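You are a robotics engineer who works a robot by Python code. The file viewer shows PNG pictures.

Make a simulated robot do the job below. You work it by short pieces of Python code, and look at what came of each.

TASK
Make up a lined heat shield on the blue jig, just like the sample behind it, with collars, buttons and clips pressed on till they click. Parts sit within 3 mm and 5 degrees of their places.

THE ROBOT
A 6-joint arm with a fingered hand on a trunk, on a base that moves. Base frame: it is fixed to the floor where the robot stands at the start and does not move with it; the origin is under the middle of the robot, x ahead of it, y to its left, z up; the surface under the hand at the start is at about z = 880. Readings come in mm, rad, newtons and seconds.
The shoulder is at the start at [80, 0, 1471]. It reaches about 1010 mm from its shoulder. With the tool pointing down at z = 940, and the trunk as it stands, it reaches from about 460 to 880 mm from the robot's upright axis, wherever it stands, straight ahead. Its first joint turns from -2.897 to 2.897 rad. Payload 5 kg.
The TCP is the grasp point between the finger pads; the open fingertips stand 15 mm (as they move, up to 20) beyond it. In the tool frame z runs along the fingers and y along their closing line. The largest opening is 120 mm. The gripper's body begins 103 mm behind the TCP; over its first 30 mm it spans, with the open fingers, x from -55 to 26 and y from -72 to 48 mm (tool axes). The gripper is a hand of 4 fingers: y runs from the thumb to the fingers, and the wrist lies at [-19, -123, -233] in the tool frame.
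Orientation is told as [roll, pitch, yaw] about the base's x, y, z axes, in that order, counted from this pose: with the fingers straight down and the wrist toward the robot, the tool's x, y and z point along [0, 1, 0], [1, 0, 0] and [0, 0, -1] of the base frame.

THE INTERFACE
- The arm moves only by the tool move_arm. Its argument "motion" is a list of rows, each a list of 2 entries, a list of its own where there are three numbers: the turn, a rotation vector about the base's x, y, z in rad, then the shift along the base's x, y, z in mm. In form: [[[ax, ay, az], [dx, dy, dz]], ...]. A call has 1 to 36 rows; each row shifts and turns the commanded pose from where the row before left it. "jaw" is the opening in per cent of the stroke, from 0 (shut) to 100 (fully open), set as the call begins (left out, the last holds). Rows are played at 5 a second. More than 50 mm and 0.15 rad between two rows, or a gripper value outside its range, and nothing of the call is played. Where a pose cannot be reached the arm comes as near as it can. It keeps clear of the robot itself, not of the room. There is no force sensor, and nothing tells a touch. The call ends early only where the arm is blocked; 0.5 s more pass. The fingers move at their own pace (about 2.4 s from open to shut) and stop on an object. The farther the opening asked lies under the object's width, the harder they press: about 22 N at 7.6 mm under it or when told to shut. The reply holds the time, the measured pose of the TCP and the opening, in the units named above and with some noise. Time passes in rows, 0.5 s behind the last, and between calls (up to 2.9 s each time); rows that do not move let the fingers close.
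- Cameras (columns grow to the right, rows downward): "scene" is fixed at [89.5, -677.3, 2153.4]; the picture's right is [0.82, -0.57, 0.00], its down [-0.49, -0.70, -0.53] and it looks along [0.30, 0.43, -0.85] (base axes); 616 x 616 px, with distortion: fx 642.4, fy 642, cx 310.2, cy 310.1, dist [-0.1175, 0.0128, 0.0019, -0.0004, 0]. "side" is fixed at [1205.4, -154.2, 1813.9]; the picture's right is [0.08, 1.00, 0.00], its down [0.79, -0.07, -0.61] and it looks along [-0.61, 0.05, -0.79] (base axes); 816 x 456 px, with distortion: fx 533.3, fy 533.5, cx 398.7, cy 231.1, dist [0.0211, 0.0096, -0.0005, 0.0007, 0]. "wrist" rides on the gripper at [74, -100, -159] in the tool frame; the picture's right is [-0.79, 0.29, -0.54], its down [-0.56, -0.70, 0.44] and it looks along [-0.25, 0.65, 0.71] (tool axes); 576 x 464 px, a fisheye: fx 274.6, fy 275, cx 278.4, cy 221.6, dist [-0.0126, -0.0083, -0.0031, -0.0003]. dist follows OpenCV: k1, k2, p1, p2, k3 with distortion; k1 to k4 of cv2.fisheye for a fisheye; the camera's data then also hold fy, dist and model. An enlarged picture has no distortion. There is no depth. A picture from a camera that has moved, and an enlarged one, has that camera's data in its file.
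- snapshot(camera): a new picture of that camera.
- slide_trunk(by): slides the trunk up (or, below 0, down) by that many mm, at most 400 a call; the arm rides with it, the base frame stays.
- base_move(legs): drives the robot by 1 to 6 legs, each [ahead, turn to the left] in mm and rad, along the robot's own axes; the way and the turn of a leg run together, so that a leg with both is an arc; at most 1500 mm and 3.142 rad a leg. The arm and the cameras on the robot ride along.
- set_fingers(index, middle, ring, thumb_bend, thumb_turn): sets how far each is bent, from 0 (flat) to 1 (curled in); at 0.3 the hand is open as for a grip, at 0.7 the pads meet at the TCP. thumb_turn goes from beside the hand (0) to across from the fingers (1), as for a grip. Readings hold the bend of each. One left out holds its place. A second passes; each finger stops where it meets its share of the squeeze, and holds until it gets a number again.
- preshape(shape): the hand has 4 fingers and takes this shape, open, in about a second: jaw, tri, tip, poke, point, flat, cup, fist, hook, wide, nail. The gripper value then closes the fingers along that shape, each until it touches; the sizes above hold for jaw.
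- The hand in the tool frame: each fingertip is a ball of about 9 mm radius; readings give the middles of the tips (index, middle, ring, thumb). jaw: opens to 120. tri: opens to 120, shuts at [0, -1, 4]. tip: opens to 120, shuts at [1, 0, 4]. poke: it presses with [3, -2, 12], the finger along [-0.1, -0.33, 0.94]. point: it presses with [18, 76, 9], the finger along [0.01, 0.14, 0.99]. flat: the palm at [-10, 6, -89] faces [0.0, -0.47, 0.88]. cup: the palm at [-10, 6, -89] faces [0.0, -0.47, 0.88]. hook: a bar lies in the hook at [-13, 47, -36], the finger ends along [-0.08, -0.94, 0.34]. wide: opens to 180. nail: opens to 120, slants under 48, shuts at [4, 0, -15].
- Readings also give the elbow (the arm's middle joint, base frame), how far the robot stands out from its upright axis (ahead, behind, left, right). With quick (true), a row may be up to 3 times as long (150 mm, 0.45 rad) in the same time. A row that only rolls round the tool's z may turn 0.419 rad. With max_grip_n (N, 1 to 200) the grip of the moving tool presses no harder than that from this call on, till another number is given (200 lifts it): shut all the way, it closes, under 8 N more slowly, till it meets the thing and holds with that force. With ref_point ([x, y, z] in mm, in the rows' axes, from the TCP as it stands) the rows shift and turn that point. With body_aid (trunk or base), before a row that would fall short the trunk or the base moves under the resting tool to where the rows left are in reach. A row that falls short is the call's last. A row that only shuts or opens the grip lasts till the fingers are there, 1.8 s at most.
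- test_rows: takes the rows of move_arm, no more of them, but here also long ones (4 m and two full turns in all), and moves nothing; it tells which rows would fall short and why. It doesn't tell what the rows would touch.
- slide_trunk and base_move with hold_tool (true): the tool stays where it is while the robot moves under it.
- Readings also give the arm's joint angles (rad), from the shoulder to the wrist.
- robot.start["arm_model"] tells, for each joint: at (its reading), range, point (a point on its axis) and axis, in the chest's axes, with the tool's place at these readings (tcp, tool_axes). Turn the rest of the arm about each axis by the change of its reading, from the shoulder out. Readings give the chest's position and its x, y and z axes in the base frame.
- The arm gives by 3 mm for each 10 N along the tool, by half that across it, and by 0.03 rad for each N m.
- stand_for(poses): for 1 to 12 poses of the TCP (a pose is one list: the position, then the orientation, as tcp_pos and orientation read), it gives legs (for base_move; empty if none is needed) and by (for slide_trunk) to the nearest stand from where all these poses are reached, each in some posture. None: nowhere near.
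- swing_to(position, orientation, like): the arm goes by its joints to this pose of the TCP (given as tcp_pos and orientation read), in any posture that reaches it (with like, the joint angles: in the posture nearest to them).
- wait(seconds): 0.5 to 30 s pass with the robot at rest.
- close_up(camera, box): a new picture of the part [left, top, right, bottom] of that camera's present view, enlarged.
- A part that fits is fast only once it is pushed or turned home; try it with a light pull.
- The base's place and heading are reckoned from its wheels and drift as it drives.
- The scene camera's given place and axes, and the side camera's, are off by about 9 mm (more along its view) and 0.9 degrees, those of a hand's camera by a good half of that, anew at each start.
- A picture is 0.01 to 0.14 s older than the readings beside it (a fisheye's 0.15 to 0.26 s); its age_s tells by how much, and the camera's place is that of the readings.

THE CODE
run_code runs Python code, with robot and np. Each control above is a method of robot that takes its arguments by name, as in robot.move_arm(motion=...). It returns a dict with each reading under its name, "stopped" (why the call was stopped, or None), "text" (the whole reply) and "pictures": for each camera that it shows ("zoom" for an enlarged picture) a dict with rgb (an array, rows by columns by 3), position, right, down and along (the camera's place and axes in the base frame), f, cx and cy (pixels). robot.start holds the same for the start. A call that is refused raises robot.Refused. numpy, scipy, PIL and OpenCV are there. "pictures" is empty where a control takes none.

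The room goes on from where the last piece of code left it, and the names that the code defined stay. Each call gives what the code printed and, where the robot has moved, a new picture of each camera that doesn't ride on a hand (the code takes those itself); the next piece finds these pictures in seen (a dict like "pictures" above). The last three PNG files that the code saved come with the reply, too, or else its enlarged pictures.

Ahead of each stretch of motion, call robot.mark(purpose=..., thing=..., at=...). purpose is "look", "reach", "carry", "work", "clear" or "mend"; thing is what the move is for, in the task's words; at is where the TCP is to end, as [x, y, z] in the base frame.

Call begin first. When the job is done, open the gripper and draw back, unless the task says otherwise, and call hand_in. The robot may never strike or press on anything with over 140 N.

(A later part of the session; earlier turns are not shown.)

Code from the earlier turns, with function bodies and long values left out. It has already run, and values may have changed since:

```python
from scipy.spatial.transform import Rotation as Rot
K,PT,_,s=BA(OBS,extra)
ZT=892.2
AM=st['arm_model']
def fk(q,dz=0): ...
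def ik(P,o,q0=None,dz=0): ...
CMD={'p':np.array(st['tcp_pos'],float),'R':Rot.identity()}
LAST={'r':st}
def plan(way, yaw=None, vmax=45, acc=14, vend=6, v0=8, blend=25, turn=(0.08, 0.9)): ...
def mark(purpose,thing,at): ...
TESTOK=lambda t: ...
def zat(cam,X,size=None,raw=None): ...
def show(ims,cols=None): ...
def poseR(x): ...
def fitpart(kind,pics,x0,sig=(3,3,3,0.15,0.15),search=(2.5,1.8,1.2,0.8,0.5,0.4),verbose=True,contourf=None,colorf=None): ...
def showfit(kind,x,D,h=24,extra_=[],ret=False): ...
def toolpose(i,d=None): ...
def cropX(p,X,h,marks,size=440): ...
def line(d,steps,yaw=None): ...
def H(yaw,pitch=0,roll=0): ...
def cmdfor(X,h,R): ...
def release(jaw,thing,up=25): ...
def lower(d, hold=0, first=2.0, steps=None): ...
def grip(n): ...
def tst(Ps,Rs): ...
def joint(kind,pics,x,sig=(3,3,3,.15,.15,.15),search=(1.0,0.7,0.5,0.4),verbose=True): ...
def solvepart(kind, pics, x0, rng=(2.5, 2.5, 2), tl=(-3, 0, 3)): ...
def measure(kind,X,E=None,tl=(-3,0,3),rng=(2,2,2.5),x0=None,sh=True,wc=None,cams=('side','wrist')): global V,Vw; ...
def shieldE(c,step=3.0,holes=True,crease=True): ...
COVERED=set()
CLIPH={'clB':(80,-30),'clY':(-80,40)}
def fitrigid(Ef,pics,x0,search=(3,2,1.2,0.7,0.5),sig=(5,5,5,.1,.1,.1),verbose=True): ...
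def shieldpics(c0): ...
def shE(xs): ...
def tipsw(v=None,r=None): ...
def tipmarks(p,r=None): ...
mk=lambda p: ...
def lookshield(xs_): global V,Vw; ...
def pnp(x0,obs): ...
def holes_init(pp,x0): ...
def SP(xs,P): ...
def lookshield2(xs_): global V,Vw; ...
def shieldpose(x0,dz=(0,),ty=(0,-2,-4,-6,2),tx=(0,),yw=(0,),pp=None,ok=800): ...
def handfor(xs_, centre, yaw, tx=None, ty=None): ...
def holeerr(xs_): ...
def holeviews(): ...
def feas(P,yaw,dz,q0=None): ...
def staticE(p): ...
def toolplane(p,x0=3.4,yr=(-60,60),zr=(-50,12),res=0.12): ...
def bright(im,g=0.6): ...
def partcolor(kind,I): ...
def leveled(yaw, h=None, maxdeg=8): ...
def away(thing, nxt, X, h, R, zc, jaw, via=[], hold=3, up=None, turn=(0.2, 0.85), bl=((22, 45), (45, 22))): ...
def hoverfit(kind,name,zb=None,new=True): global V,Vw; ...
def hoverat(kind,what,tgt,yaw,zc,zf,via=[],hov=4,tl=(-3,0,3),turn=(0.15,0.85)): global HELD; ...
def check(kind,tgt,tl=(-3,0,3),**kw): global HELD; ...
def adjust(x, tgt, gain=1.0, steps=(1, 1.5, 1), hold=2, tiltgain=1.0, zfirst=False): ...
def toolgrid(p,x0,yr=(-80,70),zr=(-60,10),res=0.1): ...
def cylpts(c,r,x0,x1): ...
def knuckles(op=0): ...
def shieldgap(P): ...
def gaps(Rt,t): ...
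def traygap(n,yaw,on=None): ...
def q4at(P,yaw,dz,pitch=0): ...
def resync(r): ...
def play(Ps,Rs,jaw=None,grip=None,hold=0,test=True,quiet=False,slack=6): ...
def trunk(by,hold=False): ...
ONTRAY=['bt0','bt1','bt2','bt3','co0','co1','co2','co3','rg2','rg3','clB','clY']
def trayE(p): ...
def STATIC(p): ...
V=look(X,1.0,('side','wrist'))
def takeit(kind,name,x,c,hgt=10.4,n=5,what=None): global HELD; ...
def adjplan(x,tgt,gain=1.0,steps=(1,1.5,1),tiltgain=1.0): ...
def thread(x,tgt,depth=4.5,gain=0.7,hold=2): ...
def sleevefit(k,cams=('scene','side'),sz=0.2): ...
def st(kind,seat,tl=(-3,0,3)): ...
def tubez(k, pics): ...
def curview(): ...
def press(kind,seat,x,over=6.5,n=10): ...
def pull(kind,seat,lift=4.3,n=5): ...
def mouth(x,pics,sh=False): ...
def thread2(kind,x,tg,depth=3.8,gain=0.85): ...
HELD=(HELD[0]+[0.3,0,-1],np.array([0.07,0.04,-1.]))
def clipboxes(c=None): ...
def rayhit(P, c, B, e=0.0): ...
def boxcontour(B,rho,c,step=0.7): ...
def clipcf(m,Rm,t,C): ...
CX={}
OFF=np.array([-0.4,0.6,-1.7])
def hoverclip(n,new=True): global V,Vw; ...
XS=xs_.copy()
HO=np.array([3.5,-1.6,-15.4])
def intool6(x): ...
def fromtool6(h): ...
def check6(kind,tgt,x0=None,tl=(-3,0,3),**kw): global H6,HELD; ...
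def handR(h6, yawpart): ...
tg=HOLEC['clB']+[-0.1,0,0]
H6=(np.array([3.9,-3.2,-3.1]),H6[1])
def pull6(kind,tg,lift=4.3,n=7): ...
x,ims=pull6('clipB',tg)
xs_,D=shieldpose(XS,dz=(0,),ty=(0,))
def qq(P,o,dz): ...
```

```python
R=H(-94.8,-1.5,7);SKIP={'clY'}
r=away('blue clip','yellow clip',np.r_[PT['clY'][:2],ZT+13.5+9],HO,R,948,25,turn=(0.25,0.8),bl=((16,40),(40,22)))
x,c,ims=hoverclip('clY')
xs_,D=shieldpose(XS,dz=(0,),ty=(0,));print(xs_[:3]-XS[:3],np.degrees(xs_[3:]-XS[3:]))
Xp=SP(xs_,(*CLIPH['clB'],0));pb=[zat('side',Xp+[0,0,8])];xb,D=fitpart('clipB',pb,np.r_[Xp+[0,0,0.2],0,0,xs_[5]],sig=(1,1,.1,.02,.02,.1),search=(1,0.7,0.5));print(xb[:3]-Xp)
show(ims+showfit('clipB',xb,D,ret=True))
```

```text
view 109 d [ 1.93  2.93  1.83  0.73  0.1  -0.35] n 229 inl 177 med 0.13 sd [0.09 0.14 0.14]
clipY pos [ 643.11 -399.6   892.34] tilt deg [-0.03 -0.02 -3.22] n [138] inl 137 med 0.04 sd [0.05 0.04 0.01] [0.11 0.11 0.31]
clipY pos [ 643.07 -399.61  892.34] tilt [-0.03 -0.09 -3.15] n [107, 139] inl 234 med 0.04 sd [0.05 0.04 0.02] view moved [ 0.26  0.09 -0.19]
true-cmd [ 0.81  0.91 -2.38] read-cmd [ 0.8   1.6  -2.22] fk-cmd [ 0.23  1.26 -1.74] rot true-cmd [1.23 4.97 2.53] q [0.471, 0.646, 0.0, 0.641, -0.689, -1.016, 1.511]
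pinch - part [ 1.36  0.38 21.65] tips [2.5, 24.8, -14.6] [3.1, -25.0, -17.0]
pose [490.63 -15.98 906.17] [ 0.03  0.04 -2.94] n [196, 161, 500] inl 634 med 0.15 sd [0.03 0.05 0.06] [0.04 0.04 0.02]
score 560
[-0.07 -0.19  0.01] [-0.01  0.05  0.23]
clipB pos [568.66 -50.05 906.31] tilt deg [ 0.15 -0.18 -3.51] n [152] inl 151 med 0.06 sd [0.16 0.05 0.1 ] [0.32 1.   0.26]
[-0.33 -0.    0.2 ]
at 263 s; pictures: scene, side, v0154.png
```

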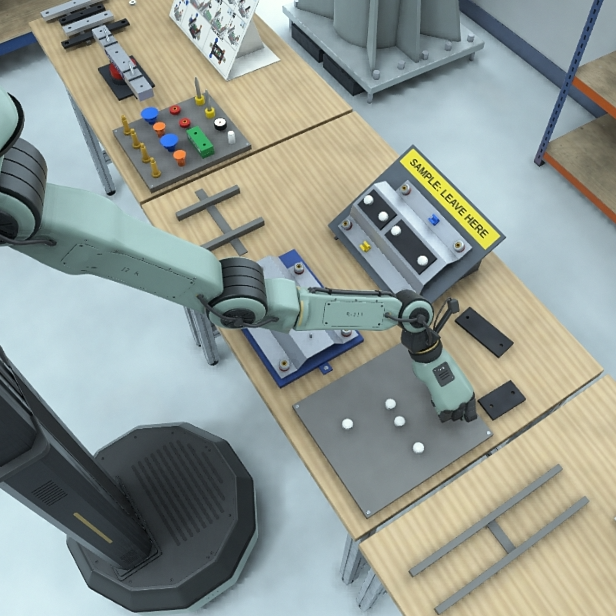

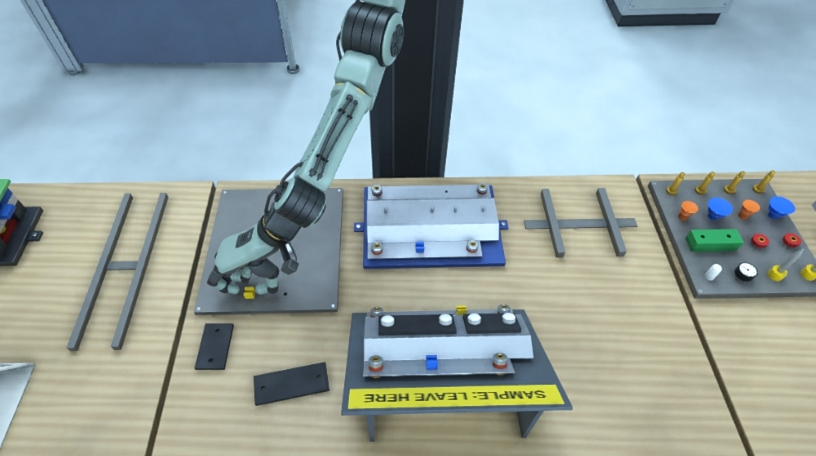

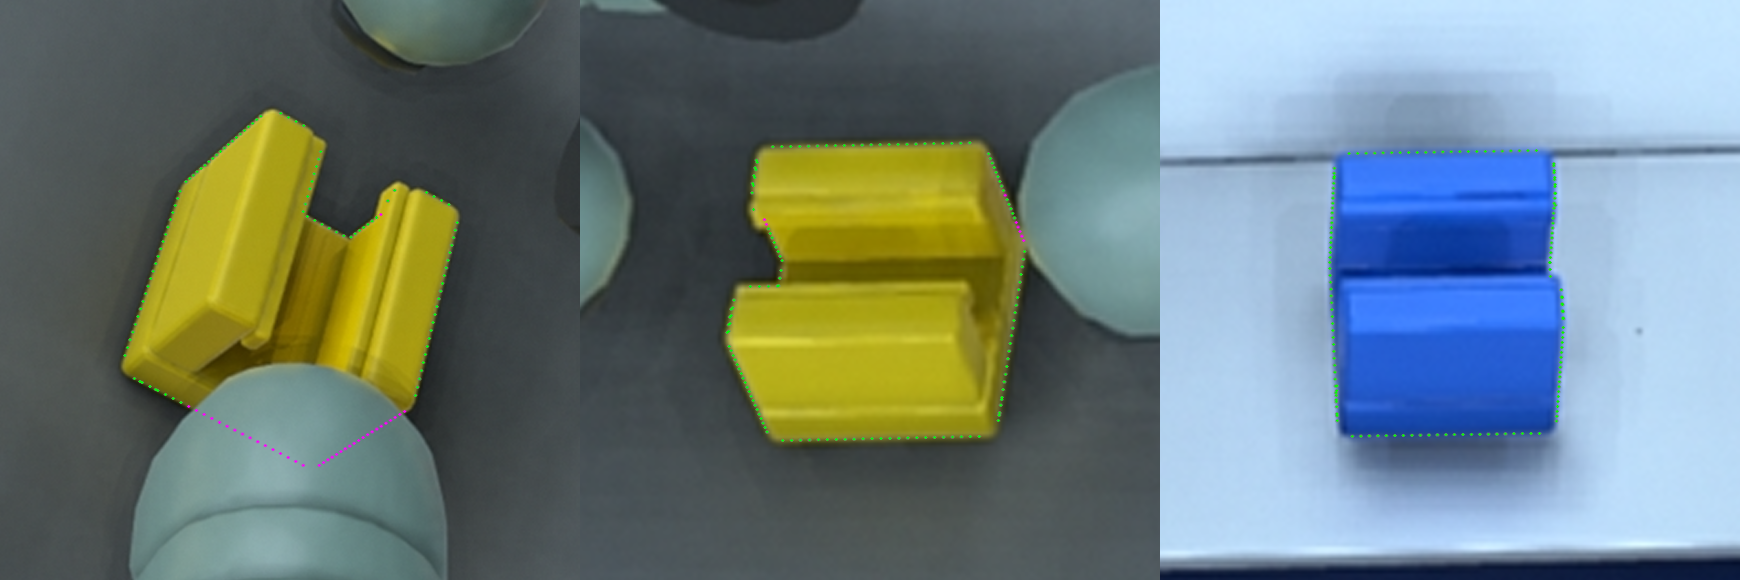

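```python
XS=xs_.copy();HO=np.array([3.6,-2.0,-15.4])
Rt,t=toolpose(curview());c=t+Rt@HO;d=x[:3]+[0,0,13.3]-c;d[:2]*=0.85;print(d)
p0=CMD['p'];Ps=[p0+[d[0],d[1],d[2]*u] for u in(0.35,0.75,1)];t_=tst(Ps,[CMD['R']]*3);assert TESTOK(t_),t_
play(Ps,[CMD['R']]*3,hold=1,test=False)
r=grip(8)
x,ims=check6('clipY',CX['clY'][:3],CX['clY'],tl=(0,));print(tipsw()-[0,0,ZT])
assert LAST['r']['width']<15 and np.degrees(np.hypot(x[3],x[4]))<6
HY=SP(XS,(*CLIPH['clY'],0));mark('carry','yellow clip',cmdfor(HY,HELD[0],CMD['R']))
r=play(*line([0,0,24],[2.5,4.5,6,7,4]),hold=2)
x,ims2=check6('clipY',CX['clY'][:3]);print(tipsw()-x[:3]);show(ims+ims2,2)
```

```text
[-1.27 -0.65 -8.35]
t 263.9 stop None tcp [640.5, -401.4, 889.4] meas-cmd [-0.02  1.25 -2.97] ori [0.114, -0.023, -1.653] w 30.8 chestz 1558.9
   tips [[2.5, 24.8, -14.6], [-11.0, -4.9, -54.7], [-32.9, -9.0, -65.6], [3.1, -25.0, -17.0]] bend [0.71, 0.93, 0.95, 0.48, 1.0]
t 265.6 stop None tcp [640.4, -401.3, 889.6] meas-cmd [-0.12  1.35 -2.77] ori [0.115, -0.025, -1.65] w 12.0 chestz 1558.9
   tips [[5.7, 12.4, -14.4], [-10.0, -3.5, -62.7], [-32.2, -7.8, -71.0], [2.9, -17.7, -17.0]] bend [0.74, 0.96, 0.98, 0.48, 1.0]
view 110 d [ 0.93  0.08  1.94  0.86  0.37 -0.83] n 91 inl 60 med 0.16 sd [0.22 1.15 0.97]
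clipY pos [ 643.23 -399.26  891.86] tilt [ 1.42 -1.06 -1.14] n [90, 80] inl 168 med 0.04 sd [0.23 0.17 0.42] view moved [ 0.   -0.4  -1.03]
true-cmd [ 0.45  0.63 -3.9 ] read-cmd [-0.12  1.35 -2.77] fk-cmd [ 0.51  1.31 -2.5 ] rot true-cmd [-3.79 -0.38  2.47] q [0.473, 0.665, 0.0, 0.576, -0.707, -0.979, 1.545]
in tool (array([ 2.43, -2.83, -3.2 ]), array([ 0.11,  0.06, -0.99]))
ERR [ 0.08  0.27 -0.48] tilt/yaw [ 1.42 -1.06 -1.14] hand dz -2.20
[[ 643.89 -414.25   11.64]
 [ 623.86 -395.29   57.16]
 [ 601.25 -388.97   62.54]
 [ 643.25 -383.94   12.98]]
t 267.3 stop None tcp [638.9, -400.5, 913.8] meas-cmd [-1.62  2.15 -2.57] ori [0.115, -0.025, -1.65] w 11.5 chestz 1558.9
   tips [[5.7, 12.4, -14.4], [-10.2, -2.5, -68.9], [-33.2, -6.2, -78.2], [2.9, -17.7, -17.0]] bend [0.74, 1.0, 1.0, 0.48, 1.0]
view 111 d [ 3.05  2.27  2.31 -0.15  0.46 -0.03] n 118 inl 88 med 0.1 sd [0.12 0.25 0.27]
clipY pos [ 641.74 -398.86  916.32] tilt [ 1.96 -0.89 -0.26] n [113, 74] inl 181 med 0.04 sd [0.22 0.17 0.39] view moved [ 0.29  0.09 -0.64]
true-cmd [-0.63  1.42 -2.65] read-cmd [-1.62  2.15 -2.57] fk-cmd [-1.25  2.22 -2.17] rot true-cmd [-1.56 10.17  3.07] q [0.473, 0.607, 0.0, 0.761, -0.658, -1.079, 1.45]
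in tool (array([ 1.94, -2.44, -2.47]), array([ 0.1 ,  0.06, -0.99]))
ERR [-1.41  0.67 23.98] tilt/yaw [ 1.96 -0.89 -0.26] hand dz -0.95
[[  1.23 -14.63  12.69]
 [-19.29   3.47  64.62]
 [-42.79   9.26  71.18]
 [  0.59  15.67  14.1 ]]
at 267 s; pictures: scene, side, v0155.png
```

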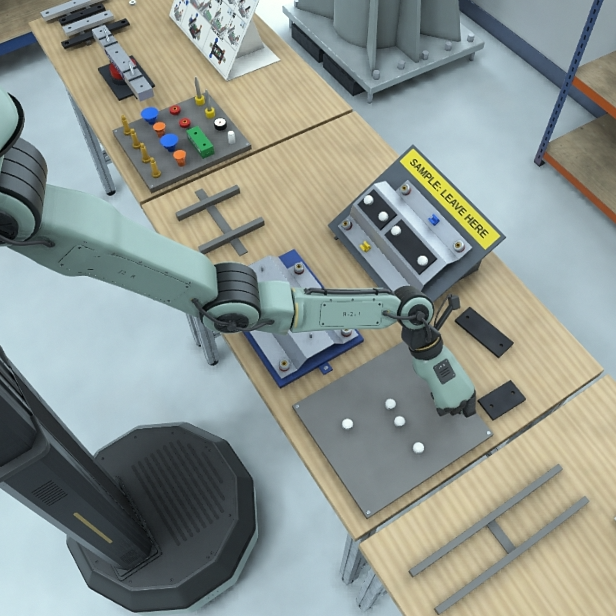

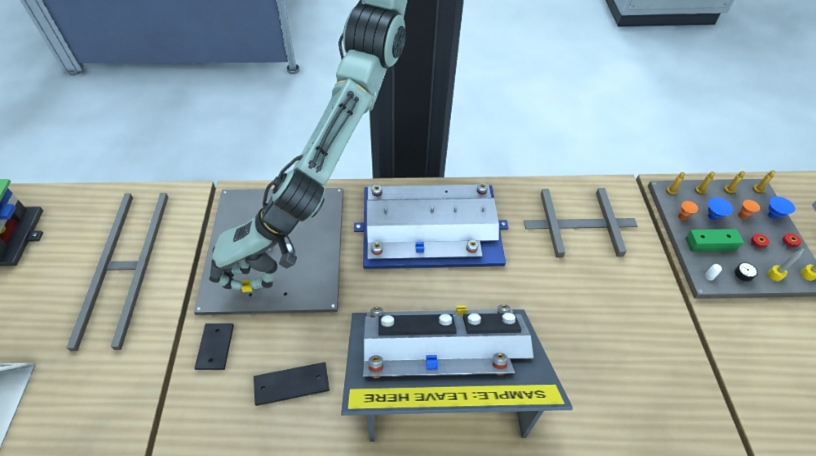

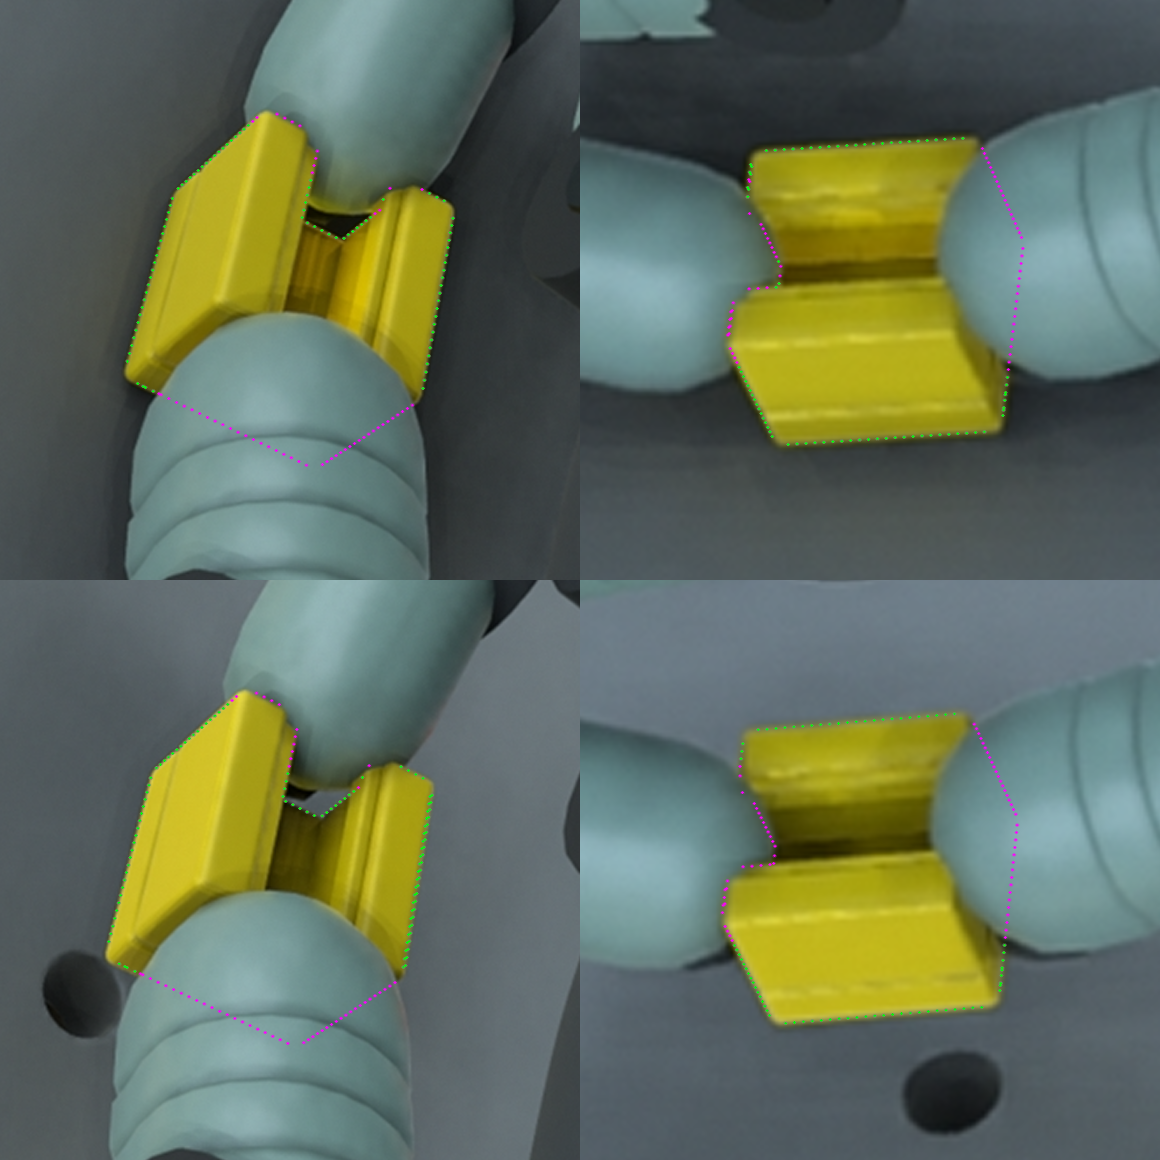

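```python
ONTRAY.remove('clY');SKIP=set();COVERED.add('clY')
tg=SP(XS,(*CLIPH['clY'],0))+[-0.15,0,0]
H6=(np.array([2.5,-3.2,-3.0]),H6[1])
R=Rot.from_rotvec([0.012,0,0])*handR(H6,XS[5]+np.radians(0.3));print(R.as_euler('xyz',degrees=True))
T=cmdfor(tg+[0,0,13],H6[0],R);p0=CMD['p']
Ps,Rs=plan([[p0[0],p0[1],946],[428,-190,946],[T[0],-55,942],[T[0],T[1],928],T],R,blend=[(22,45),(90,60),(40,30),(20,7)],v0=8,acc=12,vend=3,turn=(0.1,0.6));print(len(Ps),T,tst(Ps,Rs))
print([qq(P,R_.as_euler('xyz',degrees=True),89)[0][5] for P,R_ in list(zip(Ps,Rs))[-6:]])
r=play(Ps,Rs,hold=3)
x,ims=check6('clipY',tg);show(ims+[bright(cropX(V['side'],tg,30,[],580))])
```

```text
[  5.61  -2.98 -96.96]
16 [410.46  24.4  917.89] every row is in reach
[np.float64(-1.79), np.float64(-1.87), np.float64(-1.93), np.float64(-1.96), np.float64(-1.96), np.float64(-1.95)]
t 271.2 stop None tcp [410.6, 26.6, 917.7] meas-cmd [ 0.14  2.2  -0.19] ori [0.099, -0.051, -1.688] w 10.7 chestz 1558.9
   tips [[5.2, 12.9, -14.3], [-10.2, -2.5, -68.9], [-32.2, -5.2, -77.9], [2.9, -17.7, -17.0]] bend [0.74, 1.0, 1.0, 0.48, 1.0]
view 112 d [-0.37  2.7   4.35 -0.26  1.07  0.18] n 690 inl 548 med 0.11 sd [0.05 0.05 0.11]
clipY pos [412.79  28.19 919.62] tilt [-2.83  0.65 -2.03] n [85, 67] inl 146 med 0.04 sd [0.14 0.11 0.17] view moved [ 0.08  0.03 -0.11]
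true-cmd [-0.52  1.98 -1.06] read-cmd [ 0.14  2.2  -0.19] fk-cmd [-0.64  1.82 -0.74] rot true-cmd [-0.55  2.58  4.32] q [-0.497, -0.084, 0.0, 1.74, -0.66, -1.95, 2.058]
in tool (array([ 2.89, -1.98, -2.64]), array([ 0.1 ,  0.  , -0.99]))
ERR [ 0.15  0.12 13.37] tilt/yaw [-2.83  0.65 -2.03] hand dz 0.64
at 271 s; pictures: scene, side, v0156.png
```

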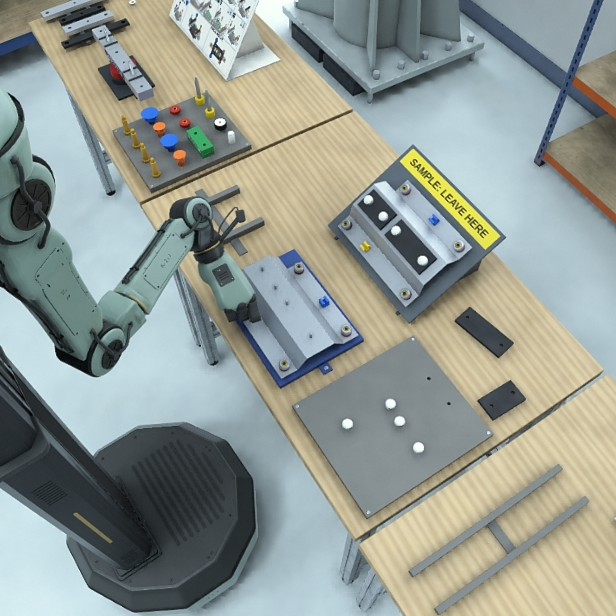

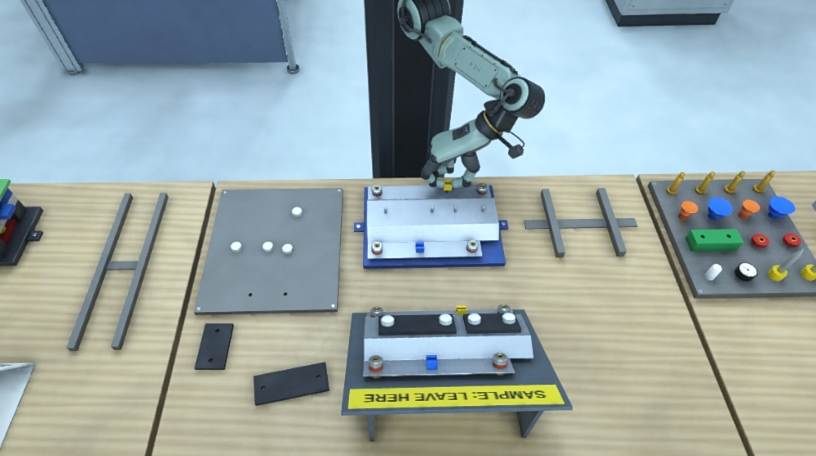

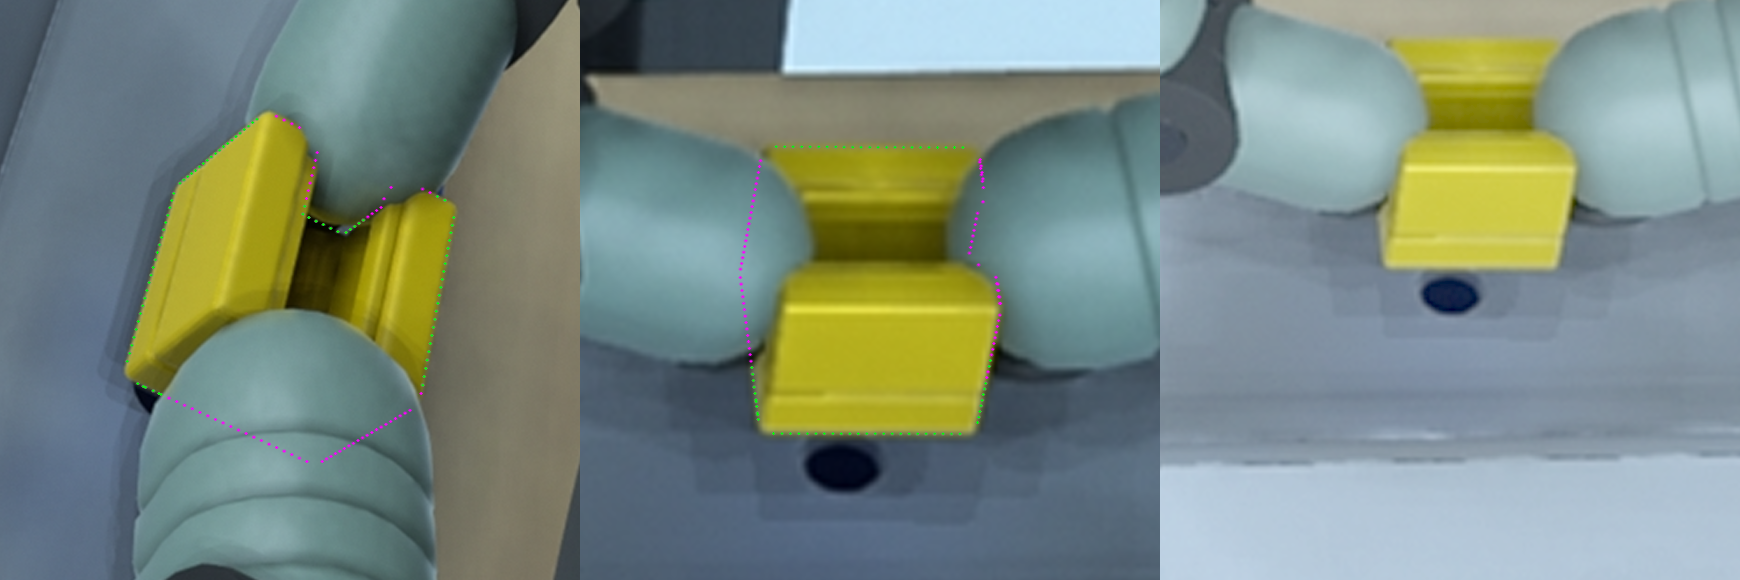

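```python
r=play(*adjplan(x,tg+[0,0,10.8],gain=0.85,tiltgain=0.9),hold=2,test=False,quiet=True)
x,ims=check6('clipY',tg)
e=x[:3]-8*poseR(x)[:,2]-tg;print('peg tip error',e[:2])
if np.hypot(*e[:2])<1.4:
    p0=CMD['p'];d=np.r_[-0.8*e[:2],0];L=x[2]-tg[2]-4.6
    r=play([p0+d+[0,0,-z*L] for z in(0.1,0.38,0.7,1)],[CMD['R']]*4,hold=2,test=False)
    x,ims2=check6('clipY',tg,tl=(-5,0,5));ims+=ims2
show(ims,2)
```

```text
view 113 d [-0.27  1.57  4.61  0.12  0.15  0.39] n 669 inl 519 med 0.1 sd [0.05 0.05 0.11]
clipY pos [413.02  27.   916.6 ] tilt [-0.04 -0.61 -2.25] n [84, 65] inl 144 med 0.04 sd [0.15 0.11 0.17] view moved [ 0.11  0.05 -0.16]
true-cmd [-0.26  0.87 -1.5 ] read-cmd [-0.46  1.37 -1.91] fk-cmd [ 0.05  1.52 -1.02] rot true-cmd [-0.55  1.38  4.58] q [-0.473, -0.101, 0.0, 1.765, -0.625, -1.918, 2.054]
in tool (array([ 2.98, -2.01, -2.62]), array([ 0.09,  0.01, -1.  ]))
ERR [ 0.38 -1.07 10.35] tilt/yaw [-0.04 -0.61 -2.25] hand dz 0.20
peg tip error [ 0.47 -1.08]
t 273.6 stop None tcp [410.0, 27.1, 908.1] meas-cmd [ 0.01  1.81 -1.35] ori [0.105, -0.007, -1.687] w 10.7 chestz 1558.9
   tips [[5.2, 12.9, -14.3], [-10.2, -2.5, -68.9], [-32.2, -5.2, -77.9], [2.9, -17.7, -17.0]] bend [0.74, 1.0, 1.0, 0.48, 1.0]
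view 114 d [ 1.82  6.73  3.86  0.4   0.91 -0.21] n 688 inl 514 med 0.15 sd [0.05 0.05 0.12]
clipY pos [413.    28.62 910.69] tilt [-0.03  0.01 -2.56] n [81, 66] inl 143 med 0.04 sd [0.15 0.12 0.17] view moved [ 0.02  0.01 -0.04]
true-cmd [ 0.05  1.69 -1.79] read-cmd [ 0.01  1.81 -1.35] fk-cmd [ 0.3   2.36 -1.36] rot true-cmd [1.73 6.67 3.85] q [-0.478, -0.099, 0.0, 1.745, -0.621, -1.906, 2.068]
in tool (array([ 3.03, -1.95, -2.76]), array([ 0.1 ,  0.01, -1.  ]))
ERR [0.36 0.54 4.44] tilt/yaw [-0.03  0.01 -2.56] hand dz -0.09
at 274 s; pictures: scene, side, v0157.png
```

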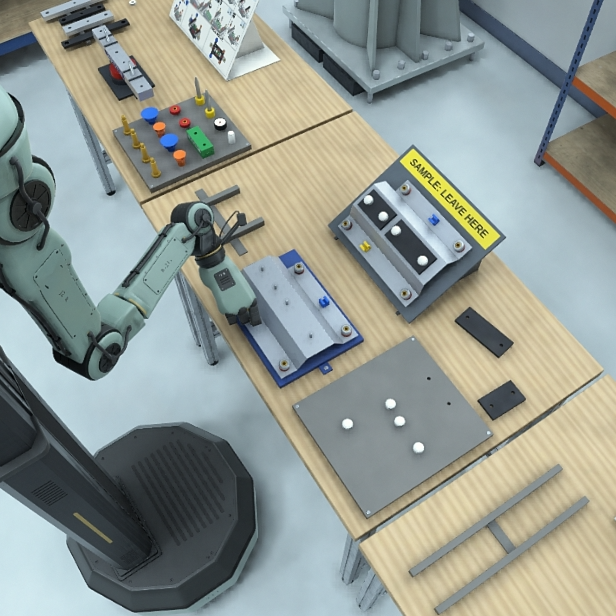

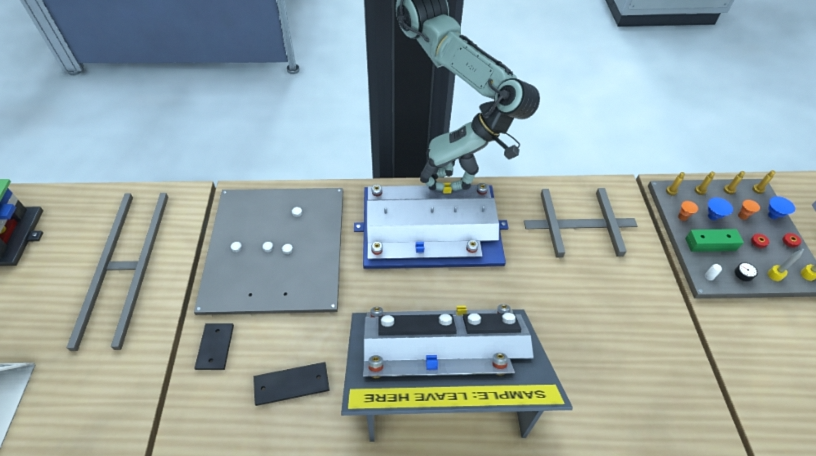

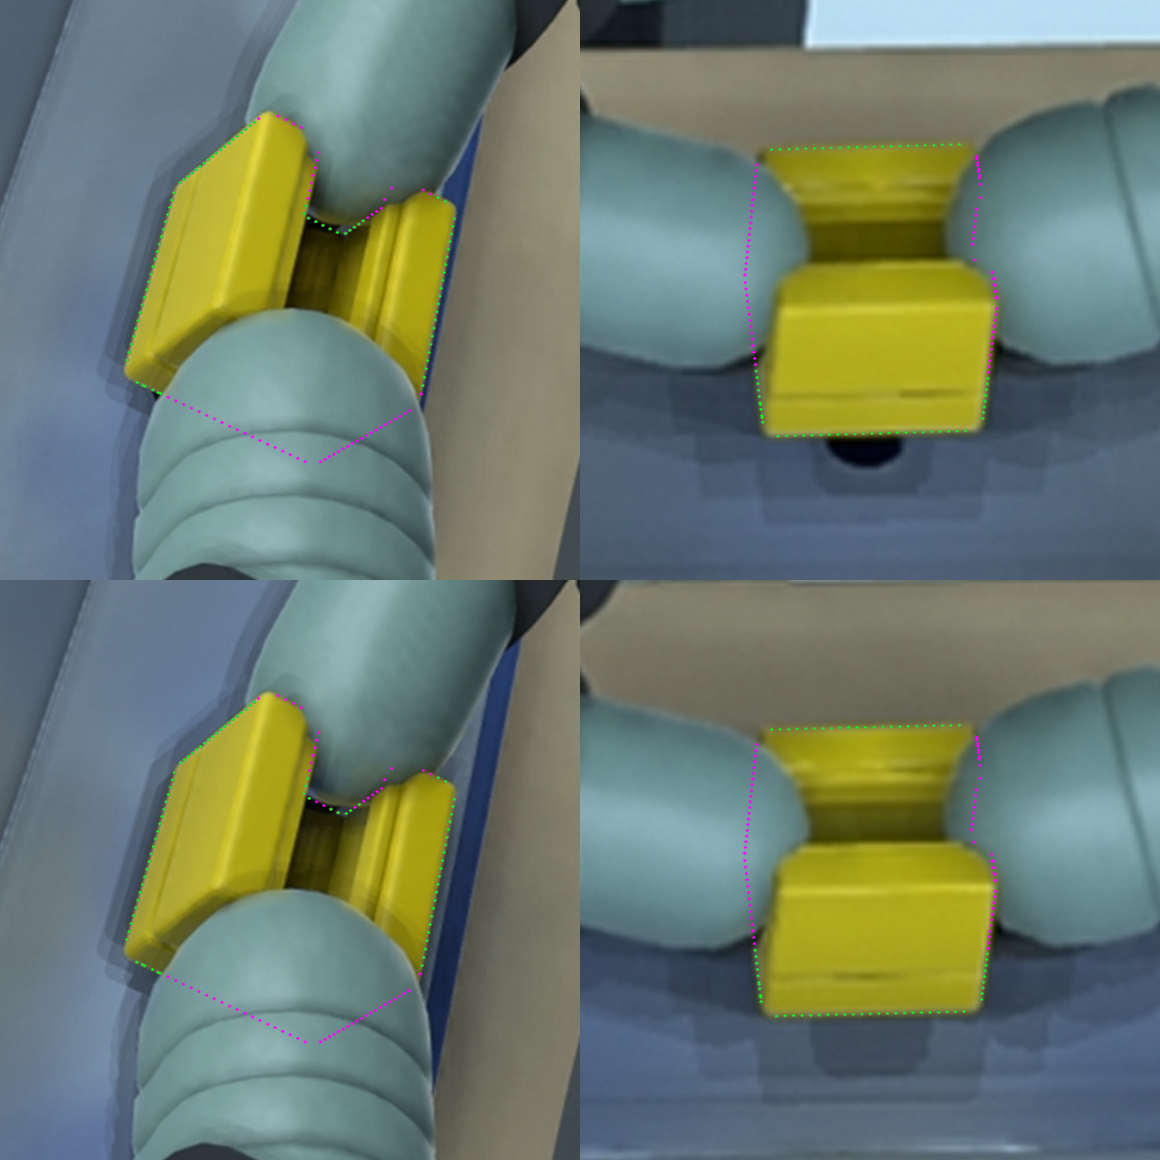

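```python
mark('work','yellow clip',CMD['p']+[0,0,-4.4])
r=lower([-0.15,-0.25,-4.6],hold=1,steps=[1.5,1.8,1.3])
x,ims=check6('clipY',tg,tl=(-3,0,3))
if x[2]-tg[2]<1.9:
    p0=CMD['p'];r=play([p0+[0,0,-z] for z in(1.5,3.7,6.2)],[CMD['R']]*3,jaw=0,grip=14,hold=1,test=False)
    x,ims2=check6('clipY',tg,x0=np.r_[tg[:2],tg[2]+0.4,0,0,XS[5]],tl=(-2,0,2));print(tipsw()-tg);ims+=ims2
show(ims,2)
```

```text
t 274.6 stop None tcp [411.1, 27.1, 904.2] meas-cmd [ 1.26  2.06 -0.65] ori [0.105, -0.007, -1.687] w 9.3 chestz 1558.9
   tips [[5.2, 12.9, -14.3], [-10.2, -2.5, -68.9], [-32.2, -5.2, -77.9], [2.9, -17.7, -17.0]] bend [0.74, 1.0, 1.0, 0.48, 1.0]
view 115 d [0.82 5.37 4.03 0.13 0.56 0.79] n 675 inl 514 med 0.14 sd [0.05 0.05 0.14]
clipY pos [412.88  28.06 907.28] tilt [-0.25  0.04 -2.69] n [82, 60] inl 137 med 0.04 sd [0.15 0.13 0.18] view moved [ 0.04  0.01 -0.09]
true-cmd [ 0.11  1.41 -0.6 ] read-cmd [ 1.26  2.06 -0.65] fk-cmd [-0.45  1.14 -0.67] rot true-cmd [0.58 5.14 3.97] q [-0.476, -0.101, 0.0, 1.735, -0.62, -1.897, 2.075]
in tool (array([ 3.01, -1.92, -2.76]), array([ 0.1,  0. , -1. ]))
ERR [ 0.24 -0.02  1.03] tilt/yaw [-0.25  0.04 -2.69] hand dz 1.10
t 275.4 stop None tcp [409.8, 26.5, 901.4] meas-cmd [-0.04  1.46  2.75] ori [0.102, -0.002, -1.692] w 12.0 chestz 1559.1
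   tips [[6.4, 12.7, -16.4], [-10.2, -2.5, -68.9], [-32.2, -5.2, -77.9], [4.7, -18.3, -16.2]] bend [0.75, 1.0, 1.0, 0.48, 1.0]
view 116 d [ 1.09  3.06  2.45 -0.05  1.1   1.15] n 673 inl 528 med 0.14 sd [0.05 0.05 0.12]
clipY pos [412.65  28.38 906.53] tilt [ 0.62 -0.05 -3.57] n [80, 62] inl 136 med 0.04 sd [0.15 0.12 0.18] view moved [-0.01 -0.02  0.  ]
true-cmd [-0.45  1.77  4.  ] read-cmd [-0.04  1.46  2.75] fk-cmd [0.05 1.9  3.6 ] rot true-cmd [1.1  3.05 2.46] q [-0.473, -0.098, 0.0, 1.728, -0.613, -1.894, 2.079]
in tool (array([ 3.42, -1.92, -3.57]), array([ 0.1 ,  0.02, -0.99]))
ERR [0.01 0.31 0.29] tilt/yaw [ 0.62 -0.05 -3.57] hand dz 5.70
[[ -0.05 -14.34  13.43]
 [-19.79   3.63  63.93]
 [-42.09   9.06  70.68]
 [  1.98  16.64  12.88]]
at 275 s; pictures: scene, side, v0158.png
```

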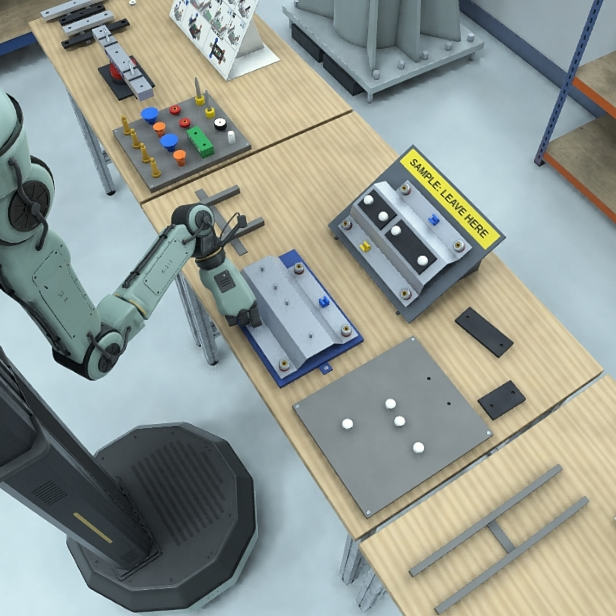

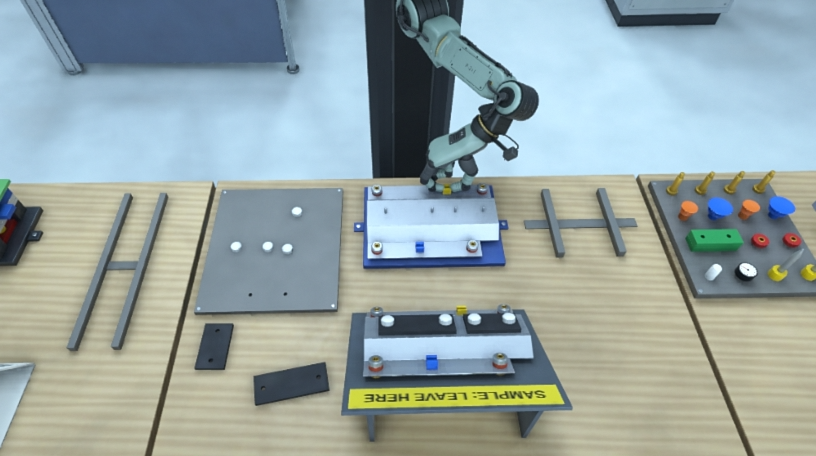

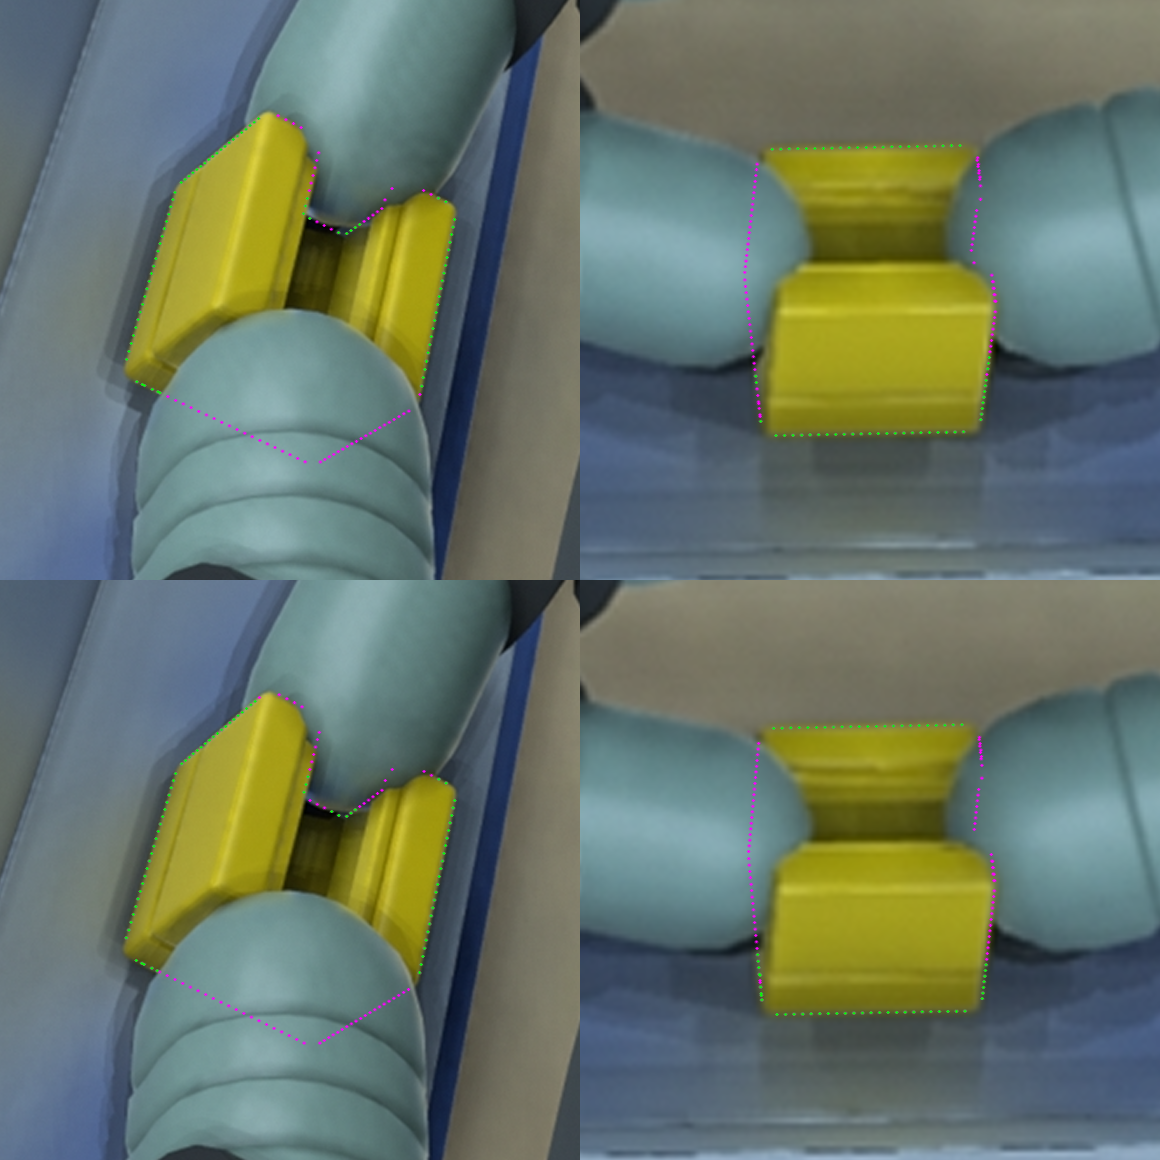

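```python
x,ims=pull6('clipY',tg,lift=3.8)
xs_,D=shieldpose(XS,dz=(0,),ty=(0,));print('flange rise at the clip',SP(xs_,(*CLIPH['clY'],0))-SP(XS,(*CLIPH['clY'],0)));show(ims)
PL=(PT['ph0']+PT['ph1'])/2;PS=(PT['ph2']+PT['ph3'])/2
show([bright(zat('side',PL,1.0)['rgb']),bright(zat('scene',PL,1.0)['rgb']),bright(zat('side',PS,1.0)['rgb']),bright(zat('scene',PS,1.0)['rgb'])],2)
```

```text
t 276.7 stop None tcp [409.2, 27.6, 905.4] meas-cmd [-0.64  2.56 -2.75] ori [0.099, -0.004, -1.687] w 9.0 chestz 1559.7
   tips [[5.1, 11.4, -15.5], [-10.2, -2.5, -68.9], [-32.2, -5.2, -77.9], [2.9, -18.5, -16.5]] bend [0.74, 1.0, 1.0, 0.48, 1.0]
view 117 d [ 0.83 -0.18  5.79  0.77  0.53 -1.2 ] n 564 inl 312 med 0.23 sd [0.05 0.08 0.14]
clipY pos [412.71  28.58 907.96] tilt [ 0.87  0.37 -4.07] n [79, 69] inl 131 med 0.04 sd [0.15 0.13 0.18] view moved [-0.1  -0.06  0.16]
true-cmd [ 0.14  1.44 -3.08] read-cmd [-0.64  2.56 -2.75] fk-cmd [-0.07  1.84 -1.55] rot true-cmd [1.2  0.15 5.84] q [-0.473, -0.099, 0.0, 1.74, -0.616, -1.902, 2.066]
in tool (array([ 2.76, -2.39, -2.63]), array([ 0.11,  0.02, -0.99]))
ERR [0.07 0.5  1.71] tilt/yaw [ 0.87  0.37 -4.07] hand dz -1.38
pose [490.44 -15.84 906.91] [ 0.07  0.46 -3.04] n [318, 241, 441] inl 730 med 0.15 sd [0.03 0.05 0.05] [0.03 0.04 0.02]
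score 668
flange rise at the clip [-0.12  0.27  1.33]
at 277 s; pictures: scene, side, v0159.png, v0160.png
```

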